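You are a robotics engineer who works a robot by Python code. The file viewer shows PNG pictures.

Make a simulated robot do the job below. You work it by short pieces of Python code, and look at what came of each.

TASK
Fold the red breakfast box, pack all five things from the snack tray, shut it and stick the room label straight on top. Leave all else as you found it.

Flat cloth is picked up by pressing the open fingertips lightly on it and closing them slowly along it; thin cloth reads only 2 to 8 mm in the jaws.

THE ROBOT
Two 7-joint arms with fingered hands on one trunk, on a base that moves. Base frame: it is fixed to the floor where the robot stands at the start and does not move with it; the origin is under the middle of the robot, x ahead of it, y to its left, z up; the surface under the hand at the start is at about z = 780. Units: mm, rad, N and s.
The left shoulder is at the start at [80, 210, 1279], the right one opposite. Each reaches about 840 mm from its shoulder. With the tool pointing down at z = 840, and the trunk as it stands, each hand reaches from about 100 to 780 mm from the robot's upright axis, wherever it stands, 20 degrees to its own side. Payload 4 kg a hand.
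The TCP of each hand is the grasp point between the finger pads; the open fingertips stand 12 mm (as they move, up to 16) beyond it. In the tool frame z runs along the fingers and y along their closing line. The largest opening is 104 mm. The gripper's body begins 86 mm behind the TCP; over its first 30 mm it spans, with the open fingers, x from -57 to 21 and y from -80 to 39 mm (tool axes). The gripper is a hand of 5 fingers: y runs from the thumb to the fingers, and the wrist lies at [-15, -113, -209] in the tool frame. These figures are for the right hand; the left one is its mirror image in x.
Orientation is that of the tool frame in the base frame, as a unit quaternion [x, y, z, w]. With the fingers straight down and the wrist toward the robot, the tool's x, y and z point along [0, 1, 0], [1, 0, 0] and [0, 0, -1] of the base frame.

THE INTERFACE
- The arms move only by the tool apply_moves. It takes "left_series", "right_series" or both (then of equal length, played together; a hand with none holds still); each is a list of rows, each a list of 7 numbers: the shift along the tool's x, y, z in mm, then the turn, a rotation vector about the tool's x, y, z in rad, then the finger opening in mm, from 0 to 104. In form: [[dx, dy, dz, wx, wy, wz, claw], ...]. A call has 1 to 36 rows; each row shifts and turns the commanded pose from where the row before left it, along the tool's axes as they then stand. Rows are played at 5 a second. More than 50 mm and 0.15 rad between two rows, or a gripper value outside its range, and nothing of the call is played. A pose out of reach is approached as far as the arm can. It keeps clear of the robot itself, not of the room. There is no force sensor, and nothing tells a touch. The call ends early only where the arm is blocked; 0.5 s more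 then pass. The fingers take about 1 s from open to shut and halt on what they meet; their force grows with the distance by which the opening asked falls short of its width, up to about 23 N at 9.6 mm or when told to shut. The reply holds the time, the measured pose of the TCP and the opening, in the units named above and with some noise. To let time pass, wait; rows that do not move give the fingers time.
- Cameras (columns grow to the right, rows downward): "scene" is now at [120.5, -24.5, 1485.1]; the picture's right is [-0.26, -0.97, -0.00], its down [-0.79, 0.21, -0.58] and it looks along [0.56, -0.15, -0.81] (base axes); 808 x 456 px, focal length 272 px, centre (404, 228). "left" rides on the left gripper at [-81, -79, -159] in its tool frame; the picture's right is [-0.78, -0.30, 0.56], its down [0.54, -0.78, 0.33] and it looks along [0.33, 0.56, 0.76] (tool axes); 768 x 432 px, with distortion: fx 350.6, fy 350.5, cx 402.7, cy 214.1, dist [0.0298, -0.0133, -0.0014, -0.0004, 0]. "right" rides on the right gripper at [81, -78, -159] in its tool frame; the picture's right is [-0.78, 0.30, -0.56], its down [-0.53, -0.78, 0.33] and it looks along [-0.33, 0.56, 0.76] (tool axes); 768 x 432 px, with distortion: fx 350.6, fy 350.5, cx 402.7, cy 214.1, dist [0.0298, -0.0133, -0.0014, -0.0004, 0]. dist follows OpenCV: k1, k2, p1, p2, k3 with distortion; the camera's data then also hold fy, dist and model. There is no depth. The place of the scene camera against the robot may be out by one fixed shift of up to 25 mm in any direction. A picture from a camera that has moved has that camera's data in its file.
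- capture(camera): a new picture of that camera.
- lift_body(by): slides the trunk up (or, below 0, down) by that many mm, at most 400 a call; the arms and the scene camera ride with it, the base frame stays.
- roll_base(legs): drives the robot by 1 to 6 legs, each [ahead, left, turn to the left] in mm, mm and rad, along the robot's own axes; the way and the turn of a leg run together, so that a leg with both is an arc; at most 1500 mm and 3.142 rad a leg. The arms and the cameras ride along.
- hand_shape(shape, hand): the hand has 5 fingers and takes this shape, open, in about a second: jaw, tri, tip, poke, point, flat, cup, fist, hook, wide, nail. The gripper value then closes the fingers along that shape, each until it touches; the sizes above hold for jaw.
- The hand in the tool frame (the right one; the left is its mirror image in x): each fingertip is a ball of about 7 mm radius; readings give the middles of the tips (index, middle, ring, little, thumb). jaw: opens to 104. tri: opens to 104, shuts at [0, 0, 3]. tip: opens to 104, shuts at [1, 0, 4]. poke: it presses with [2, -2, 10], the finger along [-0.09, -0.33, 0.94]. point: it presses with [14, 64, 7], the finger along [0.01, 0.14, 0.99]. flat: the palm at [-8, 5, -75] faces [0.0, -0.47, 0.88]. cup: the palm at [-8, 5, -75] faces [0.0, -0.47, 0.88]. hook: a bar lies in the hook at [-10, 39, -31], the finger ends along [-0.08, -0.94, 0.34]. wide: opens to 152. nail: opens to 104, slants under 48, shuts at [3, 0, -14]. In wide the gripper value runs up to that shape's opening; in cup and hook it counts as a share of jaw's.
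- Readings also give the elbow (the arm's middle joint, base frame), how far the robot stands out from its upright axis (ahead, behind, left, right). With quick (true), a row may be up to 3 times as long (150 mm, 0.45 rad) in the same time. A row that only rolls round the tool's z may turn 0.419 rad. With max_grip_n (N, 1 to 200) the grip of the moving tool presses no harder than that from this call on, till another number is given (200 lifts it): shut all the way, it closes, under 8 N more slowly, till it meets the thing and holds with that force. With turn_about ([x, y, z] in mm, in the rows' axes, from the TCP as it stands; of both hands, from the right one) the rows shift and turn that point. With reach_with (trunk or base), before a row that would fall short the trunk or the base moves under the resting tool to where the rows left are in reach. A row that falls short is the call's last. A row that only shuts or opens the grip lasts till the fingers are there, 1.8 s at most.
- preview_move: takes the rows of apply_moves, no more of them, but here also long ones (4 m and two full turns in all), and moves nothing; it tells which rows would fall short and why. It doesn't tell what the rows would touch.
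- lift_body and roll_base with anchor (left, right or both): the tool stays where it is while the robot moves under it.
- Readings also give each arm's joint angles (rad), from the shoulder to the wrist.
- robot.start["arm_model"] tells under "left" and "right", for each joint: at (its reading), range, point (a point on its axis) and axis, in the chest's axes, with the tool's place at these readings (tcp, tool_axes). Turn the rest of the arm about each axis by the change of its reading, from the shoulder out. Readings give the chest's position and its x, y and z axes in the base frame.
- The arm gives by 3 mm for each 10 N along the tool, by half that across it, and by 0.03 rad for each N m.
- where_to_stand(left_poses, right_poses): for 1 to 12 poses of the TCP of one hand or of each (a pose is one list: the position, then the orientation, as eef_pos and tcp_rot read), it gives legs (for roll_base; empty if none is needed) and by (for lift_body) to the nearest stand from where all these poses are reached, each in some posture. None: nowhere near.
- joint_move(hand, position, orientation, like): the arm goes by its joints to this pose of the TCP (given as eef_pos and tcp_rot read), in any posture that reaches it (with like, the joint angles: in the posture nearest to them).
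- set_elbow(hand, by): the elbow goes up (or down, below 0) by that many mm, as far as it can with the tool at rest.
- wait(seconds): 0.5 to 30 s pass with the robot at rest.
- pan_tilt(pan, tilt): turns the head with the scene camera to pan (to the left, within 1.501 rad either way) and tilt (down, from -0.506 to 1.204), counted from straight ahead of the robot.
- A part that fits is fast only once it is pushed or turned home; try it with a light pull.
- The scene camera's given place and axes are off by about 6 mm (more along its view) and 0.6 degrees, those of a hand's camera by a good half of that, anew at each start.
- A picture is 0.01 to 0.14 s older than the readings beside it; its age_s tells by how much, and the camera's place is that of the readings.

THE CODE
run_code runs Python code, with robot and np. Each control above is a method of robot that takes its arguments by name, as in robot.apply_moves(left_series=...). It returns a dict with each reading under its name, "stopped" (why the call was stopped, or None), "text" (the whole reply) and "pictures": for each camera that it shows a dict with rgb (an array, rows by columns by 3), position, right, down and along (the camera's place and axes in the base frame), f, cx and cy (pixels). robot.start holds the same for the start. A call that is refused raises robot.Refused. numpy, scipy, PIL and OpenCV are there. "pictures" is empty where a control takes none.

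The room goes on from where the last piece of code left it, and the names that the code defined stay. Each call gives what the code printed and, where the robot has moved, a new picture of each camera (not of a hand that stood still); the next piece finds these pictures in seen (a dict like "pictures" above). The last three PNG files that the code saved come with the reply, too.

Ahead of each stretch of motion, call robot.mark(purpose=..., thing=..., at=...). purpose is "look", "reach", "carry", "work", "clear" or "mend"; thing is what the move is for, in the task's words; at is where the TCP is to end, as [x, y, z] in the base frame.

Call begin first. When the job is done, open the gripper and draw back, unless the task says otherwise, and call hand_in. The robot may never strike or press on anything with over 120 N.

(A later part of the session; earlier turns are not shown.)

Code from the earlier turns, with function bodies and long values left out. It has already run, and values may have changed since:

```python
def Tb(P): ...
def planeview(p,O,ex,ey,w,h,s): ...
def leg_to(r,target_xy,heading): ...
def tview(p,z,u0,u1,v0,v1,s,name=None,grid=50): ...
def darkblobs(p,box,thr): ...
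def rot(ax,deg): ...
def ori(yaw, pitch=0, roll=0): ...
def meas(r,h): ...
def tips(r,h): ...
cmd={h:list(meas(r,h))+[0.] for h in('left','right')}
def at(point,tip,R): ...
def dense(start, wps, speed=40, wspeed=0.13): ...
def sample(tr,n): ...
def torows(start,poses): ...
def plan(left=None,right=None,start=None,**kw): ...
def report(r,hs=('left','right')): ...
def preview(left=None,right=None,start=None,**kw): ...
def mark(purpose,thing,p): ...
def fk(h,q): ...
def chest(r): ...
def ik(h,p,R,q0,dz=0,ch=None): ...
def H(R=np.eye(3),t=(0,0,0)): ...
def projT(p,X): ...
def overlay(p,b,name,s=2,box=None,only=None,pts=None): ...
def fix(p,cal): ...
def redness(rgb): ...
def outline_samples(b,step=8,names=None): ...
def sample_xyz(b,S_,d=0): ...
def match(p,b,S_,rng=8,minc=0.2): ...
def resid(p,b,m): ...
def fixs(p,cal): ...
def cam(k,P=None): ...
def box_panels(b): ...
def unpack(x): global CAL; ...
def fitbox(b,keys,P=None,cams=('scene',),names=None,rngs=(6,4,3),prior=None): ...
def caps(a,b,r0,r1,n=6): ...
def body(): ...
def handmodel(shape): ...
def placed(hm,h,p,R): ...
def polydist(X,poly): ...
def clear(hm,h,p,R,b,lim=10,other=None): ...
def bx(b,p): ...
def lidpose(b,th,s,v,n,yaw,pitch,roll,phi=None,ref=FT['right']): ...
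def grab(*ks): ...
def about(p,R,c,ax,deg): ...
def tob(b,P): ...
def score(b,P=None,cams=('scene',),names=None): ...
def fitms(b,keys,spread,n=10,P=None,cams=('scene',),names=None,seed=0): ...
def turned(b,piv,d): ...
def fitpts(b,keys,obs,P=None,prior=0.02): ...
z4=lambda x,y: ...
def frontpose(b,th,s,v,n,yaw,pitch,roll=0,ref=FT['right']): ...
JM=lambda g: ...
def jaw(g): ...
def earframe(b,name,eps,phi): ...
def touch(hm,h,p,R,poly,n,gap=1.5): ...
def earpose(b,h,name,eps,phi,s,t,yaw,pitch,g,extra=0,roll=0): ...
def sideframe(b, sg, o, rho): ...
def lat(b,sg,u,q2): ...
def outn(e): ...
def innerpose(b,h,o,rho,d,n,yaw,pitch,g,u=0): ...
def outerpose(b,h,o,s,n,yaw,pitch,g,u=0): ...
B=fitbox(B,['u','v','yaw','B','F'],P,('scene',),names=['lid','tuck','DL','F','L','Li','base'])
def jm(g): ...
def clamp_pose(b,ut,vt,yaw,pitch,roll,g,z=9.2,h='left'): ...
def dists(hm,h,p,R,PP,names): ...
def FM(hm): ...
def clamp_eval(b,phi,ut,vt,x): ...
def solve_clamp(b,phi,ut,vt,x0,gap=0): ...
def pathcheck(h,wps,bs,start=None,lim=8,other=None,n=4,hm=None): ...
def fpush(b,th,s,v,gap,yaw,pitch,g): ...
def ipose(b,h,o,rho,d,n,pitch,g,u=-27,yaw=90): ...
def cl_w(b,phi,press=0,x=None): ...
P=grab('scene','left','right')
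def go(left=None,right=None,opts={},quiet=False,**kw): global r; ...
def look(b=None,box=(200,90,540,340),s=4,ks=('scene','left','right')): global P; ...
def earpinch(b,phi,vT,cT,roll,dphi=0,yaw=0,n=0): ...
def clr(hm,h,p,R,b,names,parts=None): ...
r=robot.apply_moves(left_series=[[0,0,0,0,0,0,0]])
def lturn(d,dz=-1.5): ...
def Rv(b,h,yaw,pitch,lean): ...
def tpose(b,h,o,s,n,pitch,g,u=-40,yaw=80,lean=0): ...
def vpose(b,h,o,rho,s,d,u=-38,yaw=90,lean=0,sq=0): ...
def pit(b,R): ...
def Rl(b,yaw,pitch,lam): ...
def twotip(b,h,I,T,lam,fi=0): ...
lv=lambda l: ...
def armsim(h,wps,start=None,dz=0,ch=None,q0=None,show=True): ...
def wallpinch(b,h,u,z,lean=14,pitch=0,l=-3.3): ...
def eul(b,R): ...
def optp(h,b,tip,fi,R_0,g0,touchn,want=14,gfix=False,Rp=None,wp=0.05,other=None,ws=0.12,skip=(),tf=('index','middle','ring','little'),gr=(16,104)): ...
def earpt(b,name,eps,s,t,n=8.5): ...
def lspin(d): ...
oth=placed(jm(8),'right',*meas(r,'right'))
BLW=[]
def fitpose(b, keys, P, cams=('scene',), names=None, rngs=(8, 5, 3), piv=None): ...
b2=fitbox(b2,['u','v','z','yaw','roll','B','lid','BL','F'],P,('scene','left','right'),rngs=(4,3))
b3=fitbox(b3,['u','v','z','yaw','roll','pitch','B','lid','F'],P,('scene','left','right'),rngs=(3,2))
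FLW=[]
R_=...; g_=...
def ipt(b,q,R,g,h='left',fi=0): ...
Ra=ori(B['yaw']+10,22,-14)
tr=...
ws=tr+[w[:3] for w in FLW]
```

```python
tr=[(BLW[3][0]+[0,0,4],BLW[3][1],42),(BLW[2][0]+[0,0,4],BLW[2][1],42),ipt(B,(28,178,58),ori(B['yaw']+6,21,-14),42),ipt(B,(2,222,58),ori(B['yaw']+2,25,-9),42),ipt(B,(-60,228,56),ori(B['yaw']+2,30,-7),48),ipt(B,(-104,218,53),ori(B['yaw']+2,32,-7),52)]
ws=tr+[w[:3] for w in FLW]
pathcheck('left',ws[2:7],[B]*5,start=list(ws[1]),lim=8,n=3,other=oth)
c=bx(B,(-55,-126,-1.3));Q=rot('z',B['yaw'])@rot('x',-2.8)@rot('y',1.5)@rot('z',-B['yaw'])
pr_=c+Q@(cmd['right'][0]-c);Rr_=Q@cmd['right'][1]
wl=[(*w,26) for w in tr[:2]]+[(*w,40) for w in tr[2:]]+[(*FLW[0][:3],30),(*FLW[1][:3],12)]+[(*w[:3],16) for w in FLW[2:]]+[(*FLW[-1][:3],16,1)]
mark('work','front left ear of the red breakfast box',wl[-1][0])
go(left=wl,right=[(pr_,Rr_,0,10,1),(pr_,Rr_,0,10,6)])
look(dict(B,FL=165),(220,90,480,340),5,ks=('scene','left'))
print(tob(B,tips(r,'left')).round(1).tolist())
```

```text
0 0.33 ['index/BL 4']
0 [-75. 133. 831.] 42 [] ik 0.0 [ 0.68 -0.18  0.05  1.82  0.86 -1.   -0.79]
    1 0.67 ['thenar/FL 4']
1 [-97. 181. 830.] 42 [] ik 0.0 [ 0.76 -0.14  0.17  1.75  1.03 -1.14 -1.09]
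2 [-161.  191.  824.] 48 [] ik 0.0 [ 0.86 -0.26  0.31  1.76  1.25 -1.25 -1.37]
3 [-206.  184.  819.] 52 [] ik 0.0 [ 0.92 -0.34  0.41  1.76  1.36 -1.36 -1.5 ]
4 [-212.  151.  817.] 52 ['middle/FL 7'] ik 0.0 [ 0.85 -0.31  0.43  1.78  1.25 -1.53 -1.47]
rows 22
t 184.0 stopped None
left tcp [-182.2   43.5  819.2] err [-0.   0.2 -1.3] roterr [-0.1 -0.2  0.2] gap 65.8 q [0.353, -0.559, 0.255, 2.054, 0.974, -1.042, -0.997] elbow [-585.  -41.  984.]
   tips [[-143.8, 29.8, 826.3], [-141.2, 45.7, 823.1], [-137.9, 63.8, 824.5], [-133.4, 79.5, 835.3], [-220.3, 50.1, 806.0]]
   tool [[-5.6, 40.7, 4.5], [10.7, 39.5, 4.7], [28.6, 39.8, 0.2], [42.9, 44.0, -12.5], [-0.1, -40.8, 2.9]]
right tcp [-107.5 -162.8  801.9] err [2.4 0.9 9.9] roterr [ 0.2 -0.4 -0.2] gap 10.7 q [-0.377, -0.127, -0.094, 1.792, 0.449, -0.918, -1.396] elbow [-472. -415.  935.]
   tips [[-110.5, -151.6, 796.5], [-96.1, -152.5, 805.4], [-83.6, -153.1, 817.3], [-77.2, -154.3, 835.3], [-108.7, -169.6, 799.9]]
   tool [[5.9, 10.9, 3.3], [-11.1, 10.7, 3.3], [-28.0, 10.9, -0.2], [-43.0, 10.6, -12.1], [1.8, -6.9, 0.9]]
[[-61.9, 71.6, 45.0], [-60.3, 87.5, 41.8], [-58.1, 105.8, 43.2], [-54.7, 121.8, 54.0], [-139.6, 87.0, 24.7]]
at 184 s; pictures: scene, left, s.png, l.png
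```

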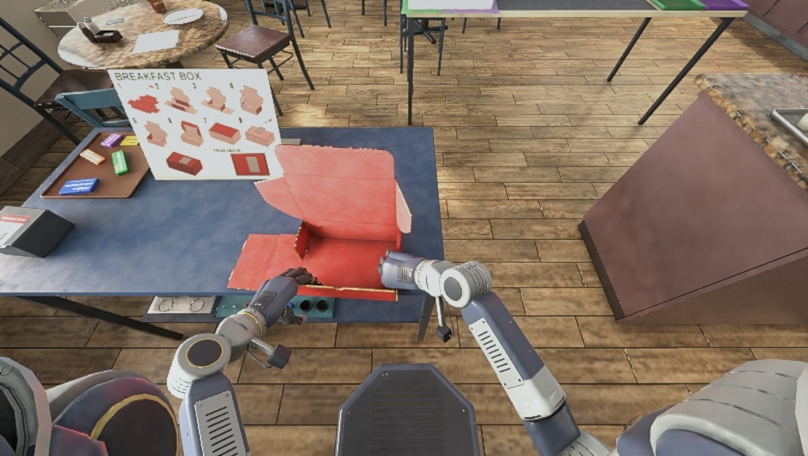

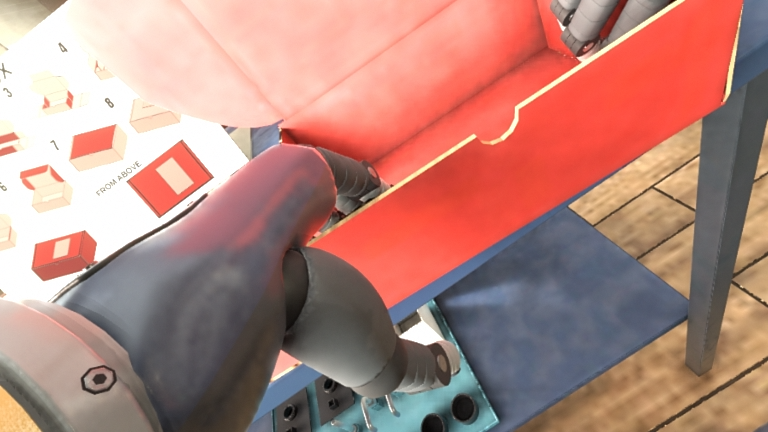

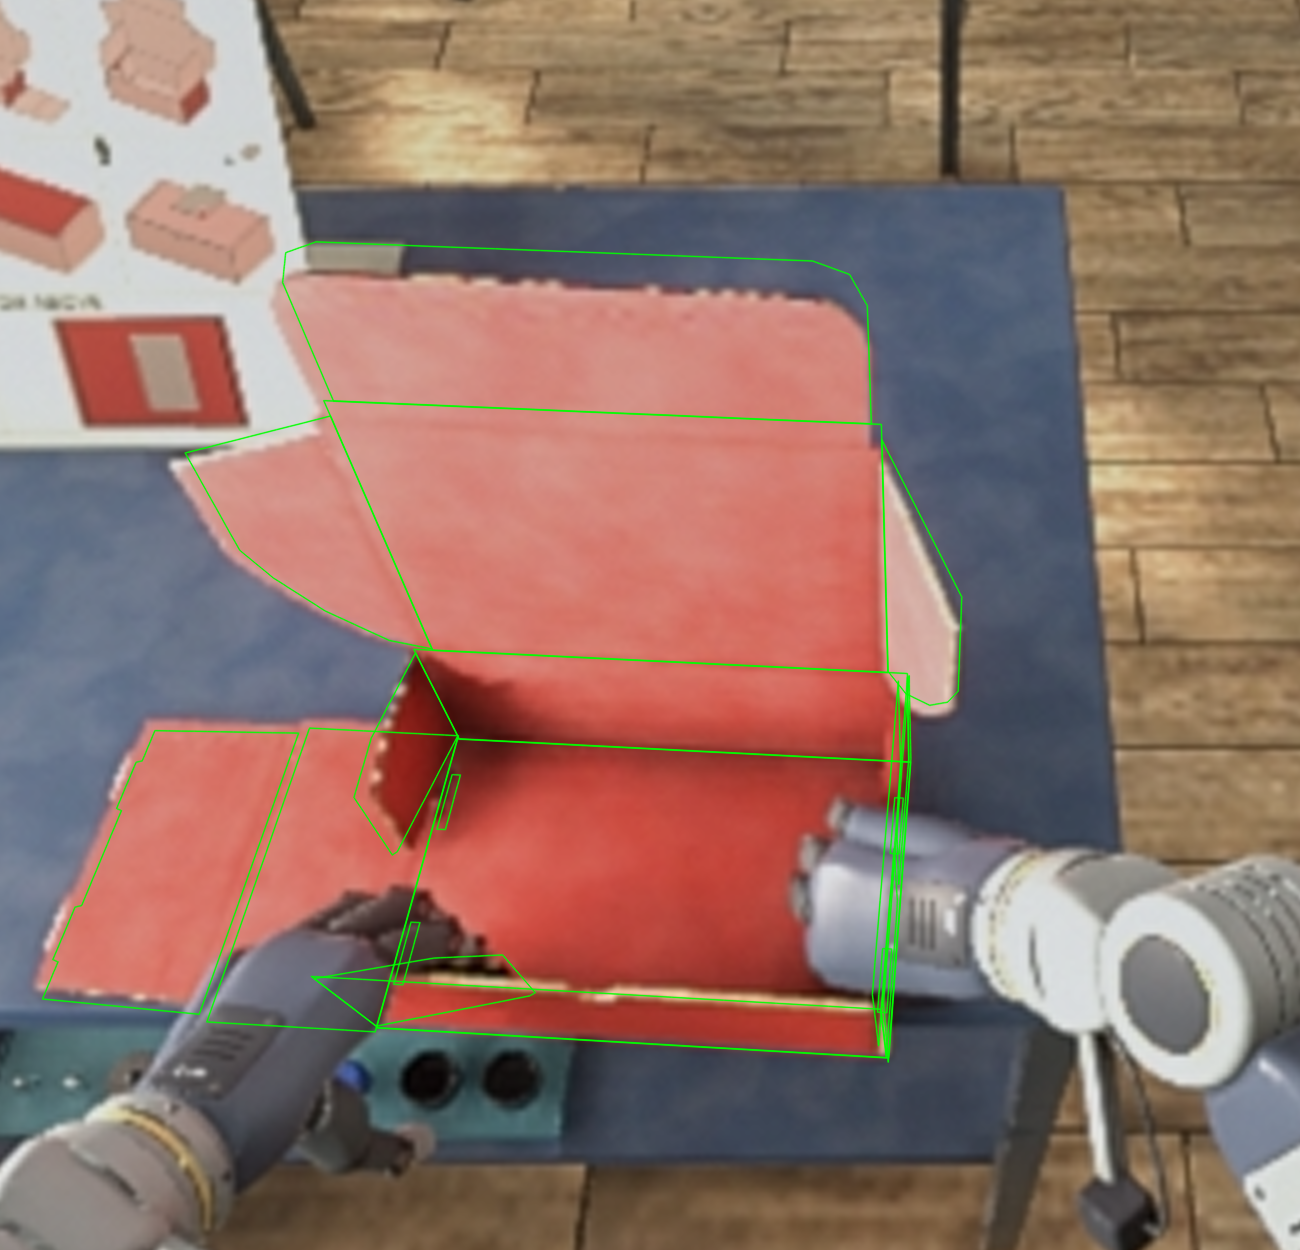

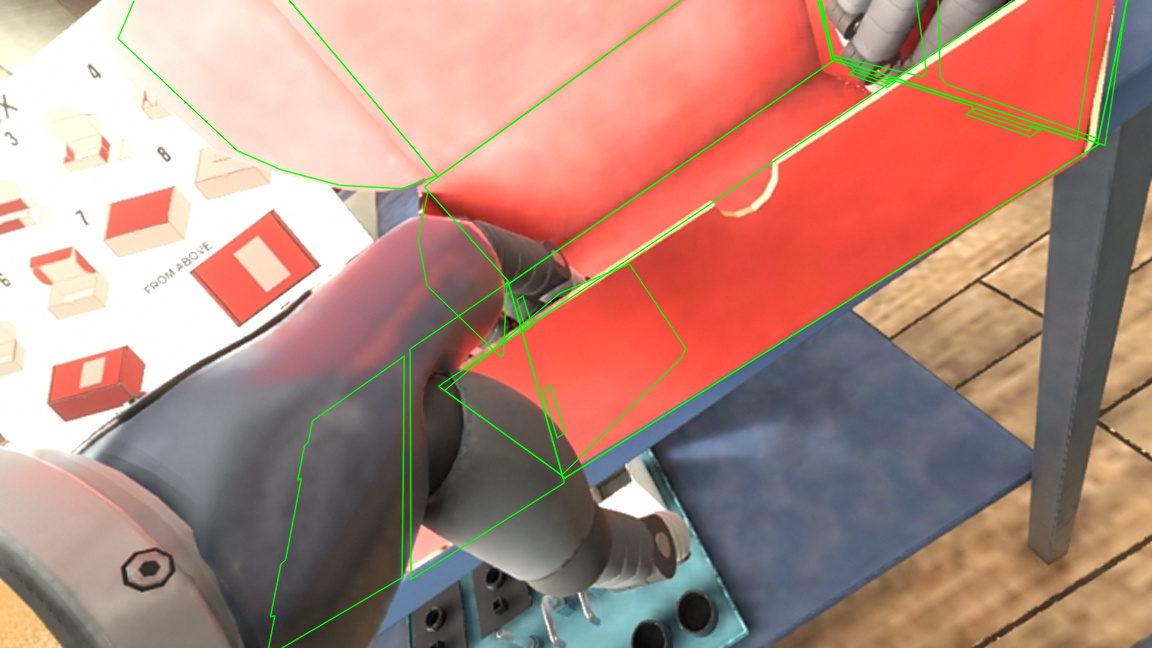

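```python
b2=fitbox(dict(B,BL=87,B=90,FL=165,yaw=-4),['u','v','yaw','B','lid','BL'],P,('scene','left'),rngs=(6,4,3))
B.update(b2)
piv=meas(r,'right')[0][:2]
def turn_b(b,piv,d):
    c=np.array([b['u'],b['v']])-piv;c=rot('z',d)[:2,:2]@c+piv;return dict(b,u=c[0],v=c[1],yaw=b['yaw']+d)
B3=dict(turn_b(B,piv,7.8),FL=86,BL=87,F=87,B=89,lid=-2);print({k:round(B3[k],1) for k in('u','v','yaw')},box_panels(B3)['Li'][[0,1]].round())
def plate(b,o,rho,d,n,u,yaw,pitch,g,lam=0,fi=0):
    _,h2,_,e=sideframe(b,1,o,rho);R=Rl(b,yaw,pitch,lam)
    return at(lat(b,1,u,h2+e*d+outn(e)*n),(jaw(g)*[-1,1,1])[fi],R),R,g
LS=[(0,0,48,24,-100,-12,82),(0,0,48,20,-55,-12,82),(0,0,48,9,-55,-12,82),(15,0,52,9,-55,-16,81),(32,0,56,9,-53,-23,79),(50,0,58,9,-50,-33,75),(68,0,60,9,-46,-46,69),(84,0,60,9,-42,-58,64),(91,15,60,9,-36,-68,60),(91,45,58,9,-28,-76,54),(90,75,55,9,-20,-82,45)]
def liftpath(b): return [plate(b,o,rho,d,n,u,yaw,pt,104 if rho<40 else (90 if rho<60 else 72)) for o,rho,d,n,u,yaw,pt in LS]
c,C=chest(r)
for bu,bv,dz in((-500,60,-100),(-560,60,-100),(-560,110,-120),(-560,110,-60)):
    ch=(np.array([bu,bv,c[2]+dz]),C);q=np.array([0.2,0.2,0.2,0.8,1.5,-1.2,-1.5]);print(bu,bv,dz)
    for w in liftpath(B3)[::2]+[vpose(B3,'left',90,135,49,51,-5,90,18),vpose(B3,'left',90,178,30,52,-5,90,8)]:
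        q,e,el=ik('left',w[0],w[1],q,0,ch);print('   ',round(e),q.round(2),el[3].round())
    pH=bx(B3,(-8,-35,13));RH=ori(B3['yaw']+55,1)
    q,e,el=ik('right',pH,RH,np.array(r['right_joint angles']),0,ch);print('  R',round(e),q.round(2))
pathcheck('left',liftpath(B3),[dict(B3,L=s[0],Li=s[1]) for s in LS],start=list(liftpath(B3)[0]),lim=12,n=1,other=placed(jm(70),'right',pH,RH))
print(clear(jm(70),'right',pH,RH,dict(B3,L=90,Li=95),15))
```

```text
{'u': -86.1, 'v': -43.9, 'yaw': -4.4, 'B': 94.7, 'lid': -9.8, 'BL': 78.6} [(393, np.float64(0.66)), (184, np.float64(1.45))]
{'u': np.float64(-102.4), 'v': np.float64(-42.1), 'yaw': 3.4} [[-35. 176. 781.]
 [-43. 255. 781.]]
-500 60 -100
    0 [ 0.92 -0.51  0.07  0.96  2.19 -1.87 -2.7 ] [-521.  140.  877.]
    0 [ 0.98 -0.5  -0.07  1.05  2.22 -1.74 -2.67] [-514.  137.  876.]
    0 [ 0.88 -0.63 -0.01  1.5   2.13 -1.62 -2.34] [-545.  120.  899.]
    0 [ 0.73 -0.61 -0.04  1.9   1.85 -1.53 -1.87] [-562.  146.  894.]
    0 [ 0.58 -0.32 -0.22  1.94  1.62 -1.5  -1.53] [-519.  213.  850.]
    0 [ 0.42  0.01 -0.37  1.84  1.4  -1.48 -1.27] [-440.  271.  829.]
    0 [ 0.26  0.19 -0.56  2.02  0.74 -1.55 -1.1 ] [-387.  291.  831.]
    0 [ 0.28  0.25 -0.52  1.9   0.83 -1.64 -1.05] [-371.  297.  834.]
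  R 0 [-0.05  0.14  0.2   1.98  0.59 -1.78 -0.95]
-560 60 -100
    0 [ 0.94 -0.44 -0.13  0.96  2.28 -1.71 -2.74] [-570.  155.  866.]
    0 [ 0.99 -0.4  -0.28  1.02  2.33 -1.57 -2.73] [-561.  161.  861.]
    0 [ 0.87 -0.51 -0.17  1.46  2.16 -1.43 -2.37] [-591.  147.  878.]
    0 [ 0.72 -0.43 -0.18  1.81  1.83 -1.35 -1.83] [-592.  179.  864.]
    0 [ 0.57 -0.11 -0.33  1.78  1.64 -1.37 -1.48] [-528.  249.  833.]
    0 [ 0.43  0.22 -0.45  1.63  1.47 -1.38 -1.27] [-442.  299.  833.]
    0 [ 0.32  0.4  -0.64  1.81  0.86 -1.46 -1.08] [-390.  314.  847.]
    0 [ 0.32  0.46 -0.61  1.67  0.94 -1.54 -1.05] [-375.  319.  853.]
  R 0 [-0.03  0.32  0.18  1.76  0.55 -1.75 -0.97]
-560 110 -120
    0 [ 1.04 -0.57 -0.23  1.06  2.23 -1.68 -2.79] [-577.  169.  868.]
    0 [ 1.11 -0.54 -0.38  1.12  2.24 -1.56 -2.77] [-565.  171.  862.]
    0 [ 0.97 -0.65 -0.3   1.56  2.09 -1.4  -2.42] [-599.  161.  882.]
    0 [ 0.82 -0.54 -0.39  1.91  1.72 -1.26 -1.85] [-604.  201.  862.]
    0 [ 0.67 -0.13 -0.6   1.85  1.56 -1.2  -1.43] [-533.  296.  814.]
    0 [ 0.46  0.29 -0.69  1.67  1.46 -1.19 -1.16] [-425.  364.  817.]
    0 [ 0.3   0.56 -0.85  1.78  0.87 -1.34 -0.85] [-345.  380.  848.]
    0 [ 0.31  0.59 -0.81  1.66  0.99 -1.41 -0.85] [-338.  383.  853.]
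  R 0 [ 0.09  0.39  0.22  1.75  0.59 -1.89 -1.05]
-560 110 -60
    0 [ 1.13 -0.36 -0.32  0.64  2.2  -1.82 -2.95] [-540.  210.  896.]
    0 [ 1.24 -0.36 -0.5   0.73  2.25 -1.69 -2.92] [-531.  208.  895.]
    0 [ 1.07 -0.54 -0.33  1.28  2.07 -1.52 -2.53] [-570.  173.  922.]
    0 [ 0.92 -0.52 -0.4   1.69  1.75 -1.37 -2.02] [-588.  195.  917.]
    0 [ 0.76 -0.17 -0.64  1.68  1.6  -1.26 -1.64] [-540.  282.  877.]
    0 [ 0.52  0.22 -0.76  1.53  1.52 -1.16 -1.37] [-444.  359.  874.]
    0 [ 0.35  0.42 -0.9   1.7   0.82 -1.22 -1.  ] [-383.  374.  891.]
    0 [ 0.35  0.48 -0.86  1.57  0.95 -1.3  -0.99] [-368.  379.  898.]
  R 0 [ 0.07  0.28  0.23  1.66  0.58 -1.72 -1.16]
0 [-228.  220.  699.] 104 [] ik 40.5 [-1.35 -0.37  1.88  0.05  2.68 -1.97 -2.71]
1 [-183.  223.  703.] 104 ['middle/Li 4', 'middle/TABLE 11'] ik 38.2 [-1.55 -0.37  1.96  0.05  2.79 -1.9  -2.71]
2 [-183.  223.  714.] 104 ['middle/Li -6', 'middle/TABLE 11'] ik 31.5 [-1.56 -0.38  1.96  0.05  2.8  -1.93 -2.7 ]
3 [-184.  225.  751.] 104 ['index/Li -4'] ik 12.0 [-1.58 -0.43  1.9   0.07  2.84 -1.99 -2.64]
4 [-182.  217.  793.] 104 ['index/Li -1'] ik 0.0 [-1.29 -0.43  1.76  0.39  2.67 -1.9  -2.47]
5 [-179.  195.  831.] 104 ['index/Li 1'] ik 0.0 [-1.01 -0.45  1.58  0.76  2.51 -1.78 -2.26]
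6 [-173.  164.  862.] 104 ['index/Li 1'] ik 0.0 [-1.   -0.53  1.49  0.98  2.43 -1.72 -2.09]
7 [-165.  131.  876.] 104 ['index/Li 1'] ik 0.0 [-1.12 -0.6   1.48  1.08  2.39 -1.7  -2.01]
8 [-154.  102.  880.] 104 ['index/Li 1'] ik 0.0 [-1.29 -0.65  1.49  1.11  2.37 -1.68 -1.97]
9 [-140.   75.  876.] 90 ['index/Li 1'] ik 0.0 [-1.45 -0.7   1.5   1.14  2.32 -1.63 -1.93]
10 [-127.   61.  864.] 72 ['thumb/FL -3', 'thumb/L 0', 'index/Li 1'] ik 0.0 [-1.58 -0.77  1.5   1.18  2.25 -1.55 -1.9 ]
['thumb/base 1', 'thumb/TABLE 4']
at 184 s; pictures: none, as the robot has not moved
```

```python
B.update(B=90,lid=-2,BL=87,FL=86,F=87,u=-85.5,v=-44,yaw=-4.3)
ex=[(FLW[6][0],FLW[6][1],66),(FLW[5][0]+[0,0,3],FLW[5][1],66),ipt(B,(-34,158,54),ori(B['yaw']-5,28,-6),66),ipt(B,(-95,175,62),ori(B['yaw']-6,36,-3),72),(np.array([-265,150,850.]),ori(-10,48,0),90)]
pathcheck('left',ex,[dict(B,FL=125),dict(B,FL=100),B,B,B],lim=8,n=2)
pc,Rc=cmd['right'][0].copy(),cmd['right'][1].copy()
p1=pc+[0,0,7];Q=rot('z',8)
wr=[(p1,Rc,0,10,7),(p1,Q@Rc,0,10,3.5)]
mark('carry','red breakfast box',p1)
go(left=[(*ex[0],24),(*ex[1],24),(*ex[2],30),(*ex[3],42),(*ex[4],42)],right=wr)
B3=turn_b(B,piv,8)
look(B3,(200,90,480,340),4.5)
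```

```text
0 0.5 ['middle/FL -8']
0 [-153.   68.  817.] 66 ['index/FL -4'] ik 0.0 [ 0.37 -0.47  0.28  1.96  1.06 -1.   -1.07]
    1 0.5 ['index/FL -6']
1 [-146.   90.  821.] 66 ['index/FL -2'] ik 0.0 [ 0.38 -0.42  0.34  1.93  1.09 -1.04 -1.1 ]
    2 0.5 ['index/FL 4']
2 [-143.  126.  819.] 66 [] ik 0.0 [ 0.43 -0.38  0.42  1.83  1.28 -1.06 -1.32]
3 [-202.  149.  820.] 72 [] ik 0.0 [ 0.54 -0.46  0.57  1.74  1.57 -1.27 -1.65]
4 [-265.  150.  850.] 90 [] ik 0.0 [ 0.64 -0.53  0.72  1.66  1.84 -1.54 -1.87]
rows 11
t 187.1 stopped None
left tcp [-265.4  151.2  849.4] err [-0.4  1.2 -0.6] roterr [-0.1 -0.1  0.1] gap 90.8 q [0.229, -0.749, 0.756, 1.649, 2.175, -1.26, -2.019] elbow [-626.  -36. 1019.]
   tips [[-229.8, 139.2, 885.3], [-226.6, 155.5, 885.2], [-225.2, 172.3, 888.9], [-236.4, 189.1, 895.5], [-298.0, 156.3, 809.1]]
   tool [[-5.7, 51.5, 3.7], [10.9, 51.7, 4.0], [27.7, 53.5, 0.4], [42.3, 49.1, -14.4], [-0.5, -52.0, 2.3]]
right tcp [-110.9 -163.4  803.5] err [-1.   0.3  4.5] roterr [-0.  -0.  -0.1] gap 10.6 q [-0.36, -0.089, -0.044, 1.77, 0.593, -1.045, -1.599] elbow [-463. -410.  931.]
   tips [[-116.5, -151.7, 798.4], [-102.5, -150.3, 807.0], [-88.5, -150.4, 818.7], [-81.9, -150.6, 836.7], [-112.2, -170.7, 800.7]]
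   tool [[6.5, 12.1, 2.6], [-10.0, 12.1, 2.6], [-28.0, 10.9, -0.2], [-43.0, 10.6, -12.1], [3.1, -7.2, 1.0]]
at 187 s; pictures: scene, right, left, s.png, l.png, r.png
```

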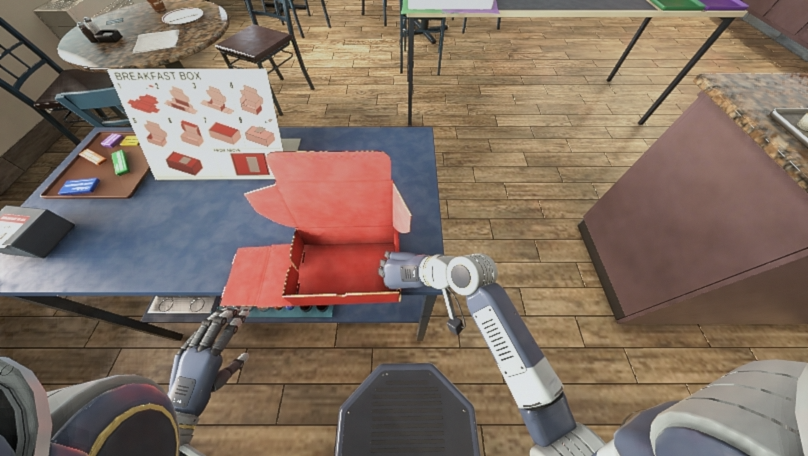

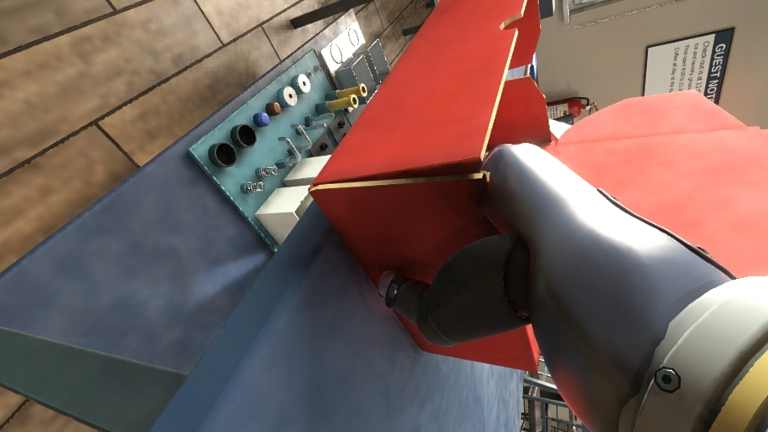

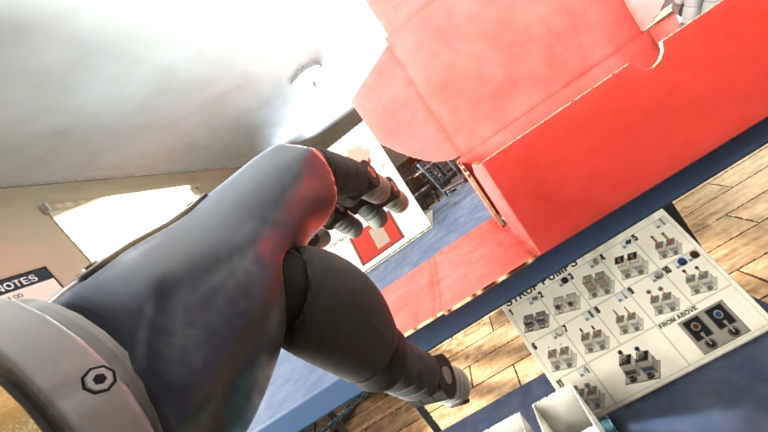

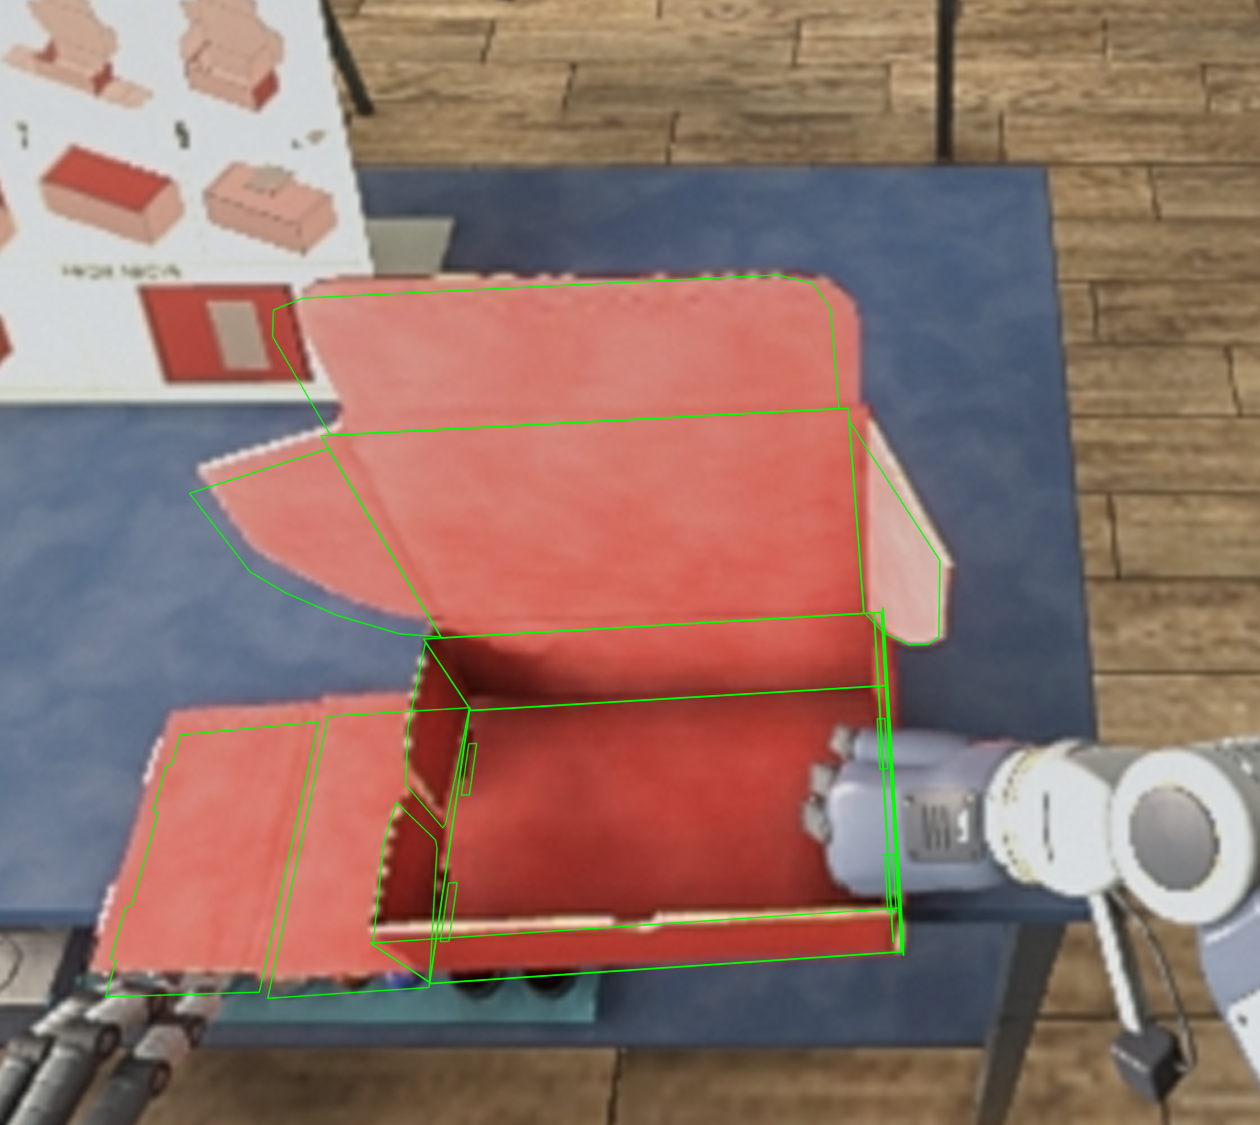

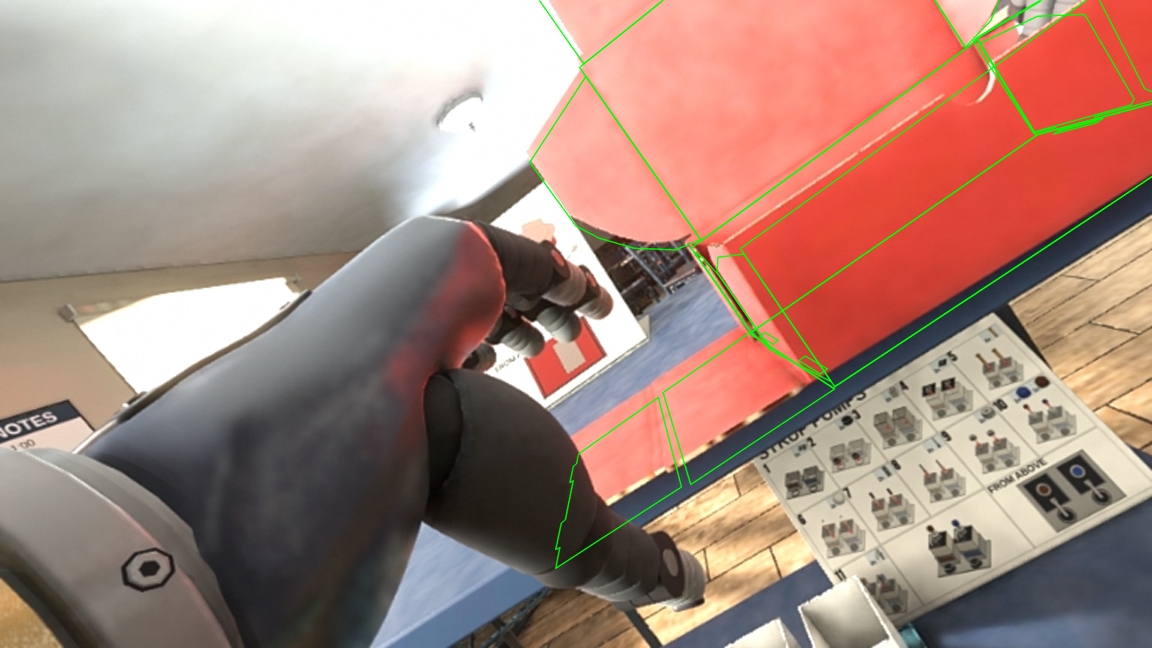

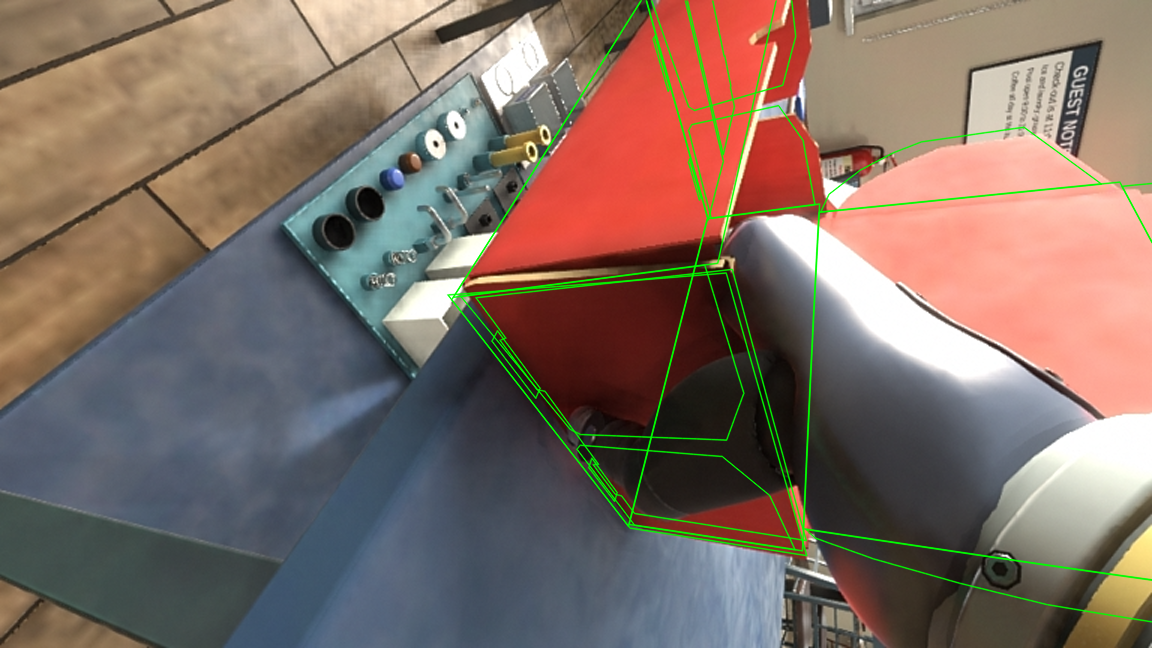

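```python
b3=fitbox(dict(B3,u=-97,v=-45,yaw=1.3,roll=1.5,z=786,B=90,lid=-2,F=88),['u','v','z','yaw','roll','pitch'],P,('scene','left','right'),rngs=(8,5,3))
b3=fitbox(b3,['u','v','z','yaw','roll','pitch','B','FL','BL'],P,('scene','left','right'),rngs=(3,2))
overlay(cam('scene',P),b3,'s.png',4.5,box=(200,90,480,340));overlay(cam('left',P),b3,'l.png',1.5)
print(box_panels(b3)['base'].round(1),box_panels(b3)['Li'][[0,1]].round(1))
```

```text
{'u': -98.8, 'v': -39.3, 'z': 784.4, 'yaw': 2.4, 'roll': 1.7, 'pitch': -0.9} [(358, np.float64(1.07)), (171, np.float64(1.63)), (268, np.float64(1.51))]
{'u': -98.8, 'v': -39.7, 'z': 784.6, 'yaw': 2.4, 'roll': 1.6, 'pitch': -1.3, 'B': 89.3, 'FL': 82.6, 'BL': 86.1} [(296, np.float64(0.7)), (169, np.float64(0.92)), (259, np.float64(1.09))]
[[-174.8 -167.8  779.3]
 [ -12.2 -161.   783. ]
 [ -22.8   88.4  789.9]
 [-185.4   81.6  786.2]] [[-28.1 176.7 792.4]
 [-34.5 256.3 794.5]]
at 187 s; pictures: s.png, l.png
```

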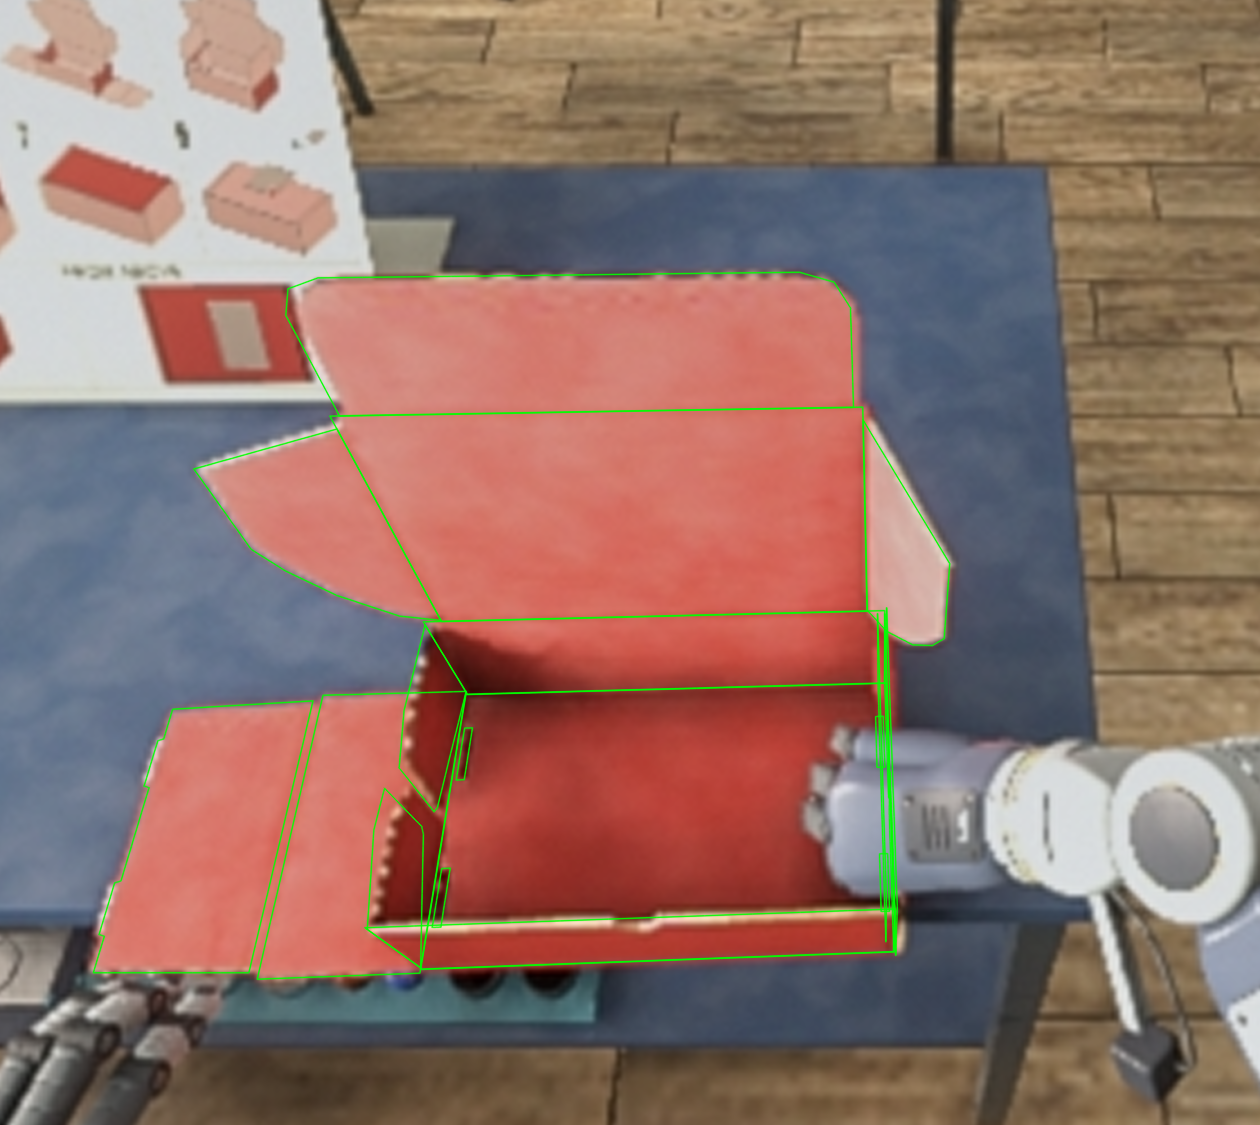

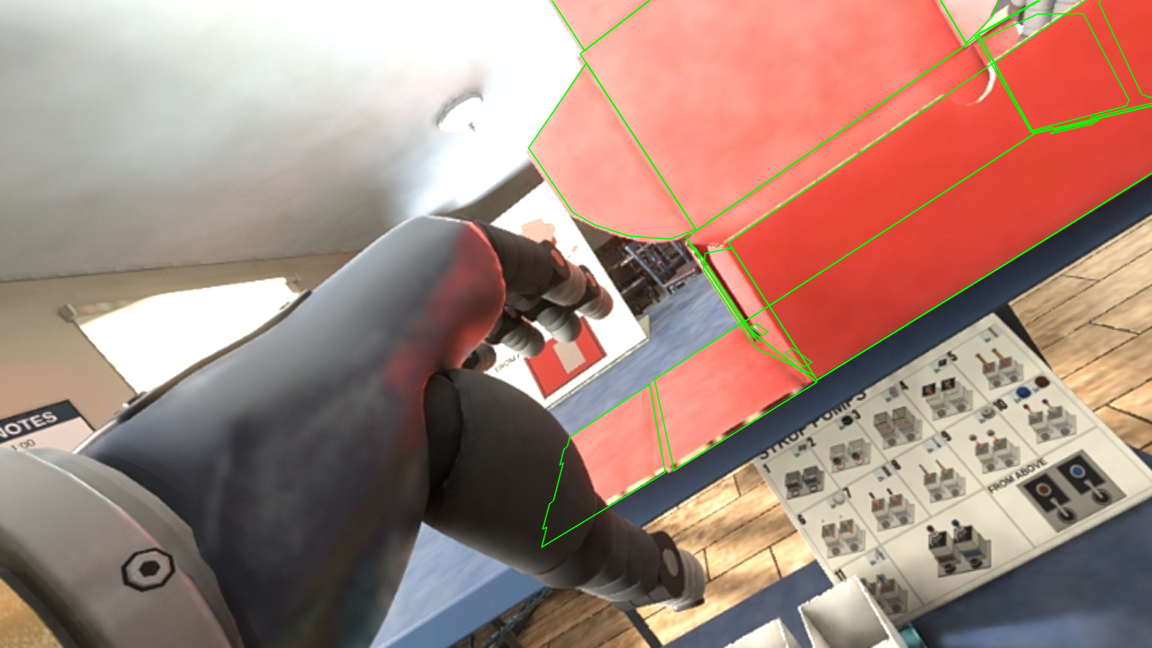

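```python
B.update(u=-98,v=-41.5,yaw=2.2,B=89.5,F=88,FL=87,BL=87,lid=-2)
pc,Rc=cmd['right'][0].copy(),cmd['right'][1].copy()
RH=ori(B['yaw']+55,1)
wr=[(pc+[0,0,7],Rc,36),(bx(B,(-42,-120,100)),Rv(B,'right',88,4,24),44),(bx(B,(-28,-68,100)),Rv(B,'right',72,2,12),60),(bx(B,(-8,-35,42)),RH,70)]
pathcheck('right',wr,[B]*4,lim=8,n=4)
mark('reach','floor of the red breakfast box',wr[-1][0])
go(right=[(*wr[0],20,2.5),(*wr[1],36),(*wr[2],36),(*wr[3],30)])
look(B,(200,90,480,340),4.5,ks=('scene','right'))
```

```text
0 0.25 ['index/base 5', 'palm/F 3', 'palm/FR -7', 'ring/BR 8', 'palm/R -12', 'palm/Ri -8', 'index/TABLE 8']
    0 0.5 ['index/base 7', 'palm/F 4', 'palm/FR -5', 'palm/R -11', 'palm/Ri -7']
    0 0.75 ['palm/F 4', 'palm/FR -4', 'palm/R -9', 'palm/Ri -7']
0 [-110. -164.  806.] 36 ['palm/F 5', 'palm/FR -2', 'palm/R -7', 'palm/Ri -7'] ik 0.0 [-0.36 -0.08 -0.04  1.78  0.6  -1.06 -1.6 ]
1 [-135. -163.  881.] 44 [] ik 0.0 [-0.37 -0.02 -0.05  2.01  0.52 -1.34 -1.26]
    2 0.5 ['thumb/R 3', 'thumb/Ri 5']
    2 0.75 ['thumb/R 5', 'thumb/Ri 3']
2 [-123. -111.  881.] 60 [] ik 0.0 [-0.49  0.15 -0.11  1.87  0.35 -1.32 -0.72]
3 [-105.  -77.  823.] 70 [] ik 0.0 [-0.58  0.25 -0.1   1.59  0.23 -1.2  -0.32]
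rows 11
t 189.8 stopped None
right tcp [-104.3  -75.2  824.7] err [0.3 1.6 1.4] roterr [-0.3  0.4 -0.2] gap 70.3 q [-0.545, 0.257, -0.155, 1.588, 0.227, -1.21, -0.293] elbow [-370. -366.  935.]
   tips [[-86.8, -37.2, 821.1], [-71.7, -46.2, 821.2], [-57.2, -54.3, 824.2], [-45.9, -62.2, 838.5], [-127.4, -111.6, 821.5]]
   tool [[6.0, 41.4, 4.0], [-11.6, 42.1, 3.9], [-28.2, 43.2, 0.9], [-41.9, 42.9, -13.5], [-0.5, -43.1, 2.8]]
at 190 s; pictures: scene, right, s.png, r.png
```

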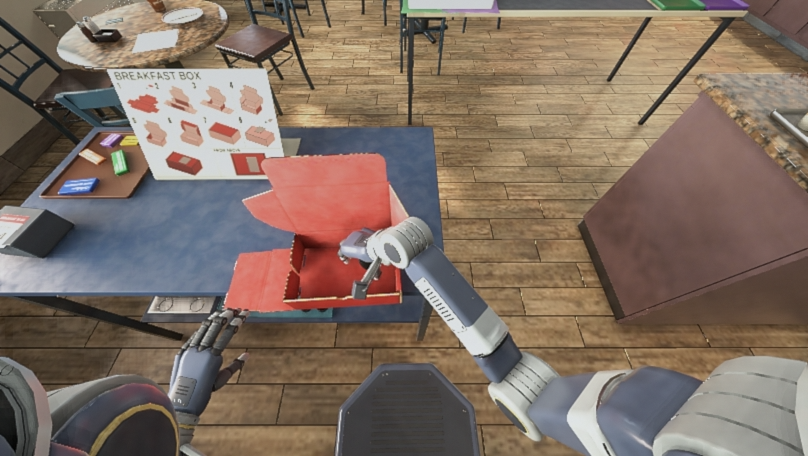

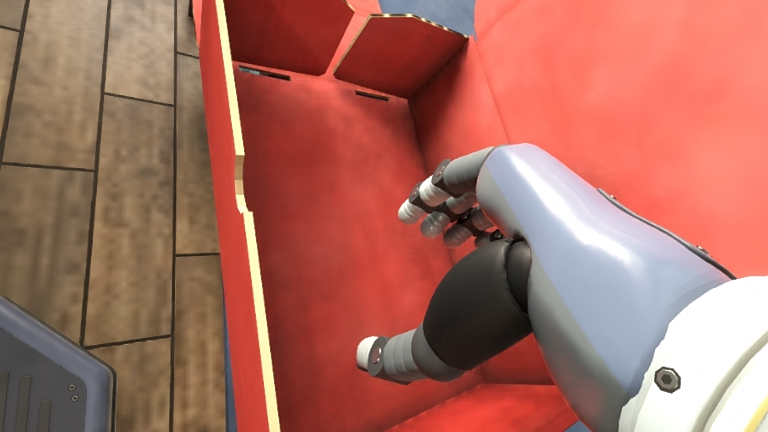

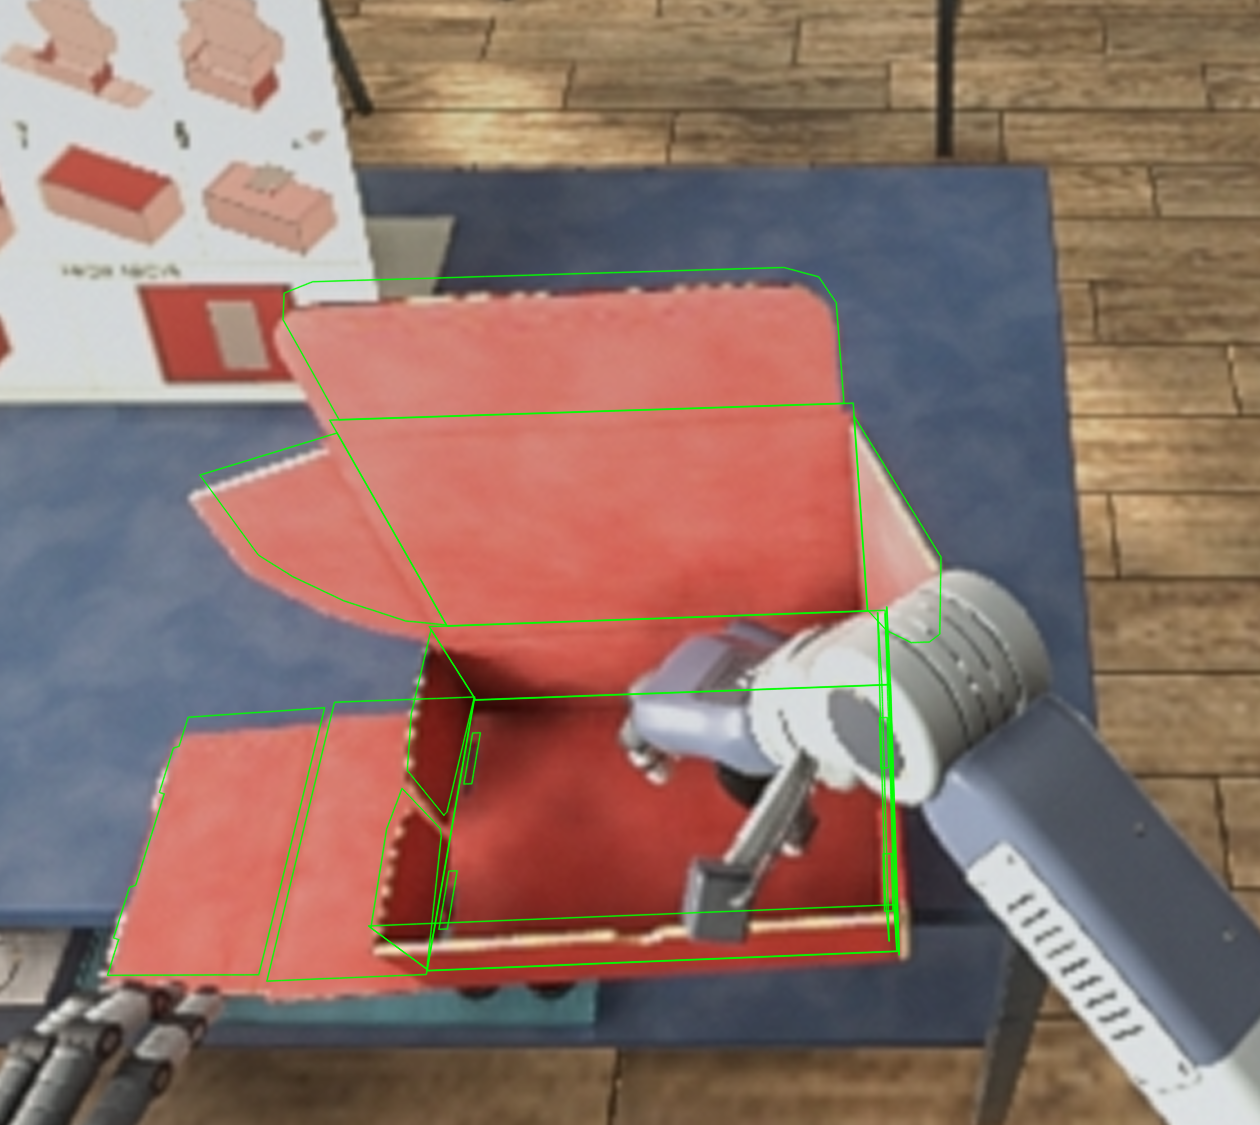

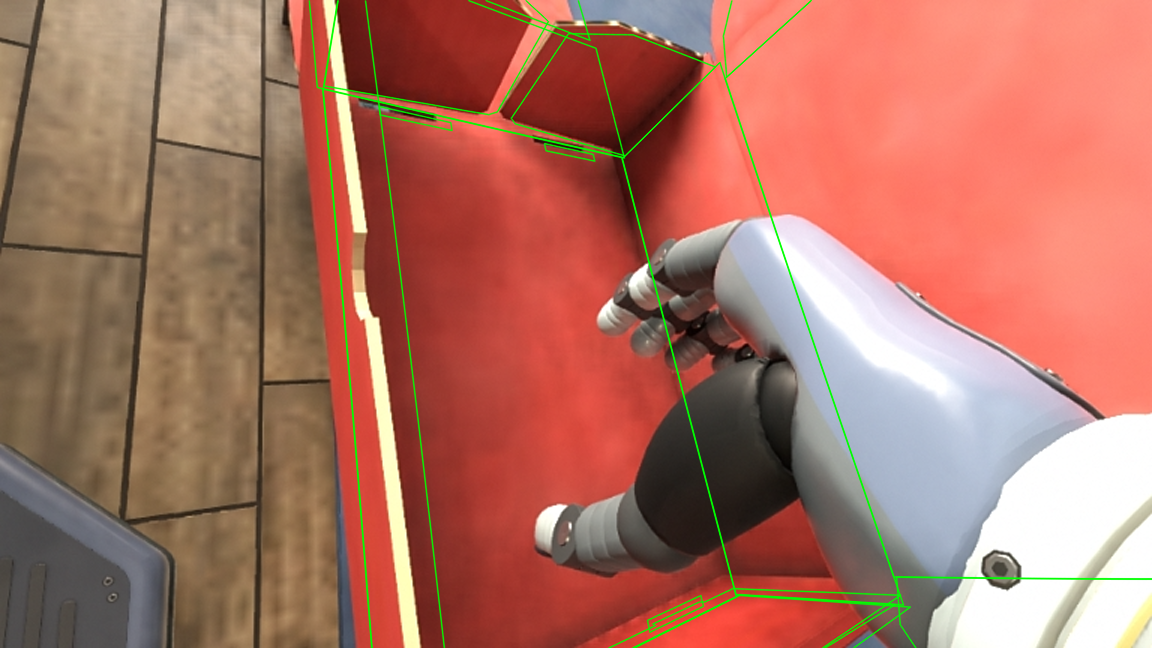

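```python
import inspect
B2=dict(B,u=-106,v=-43,yaw=3.7)
look(B2)
```

```text
at 190 s; pictures: s.png, l.png, r.png
```

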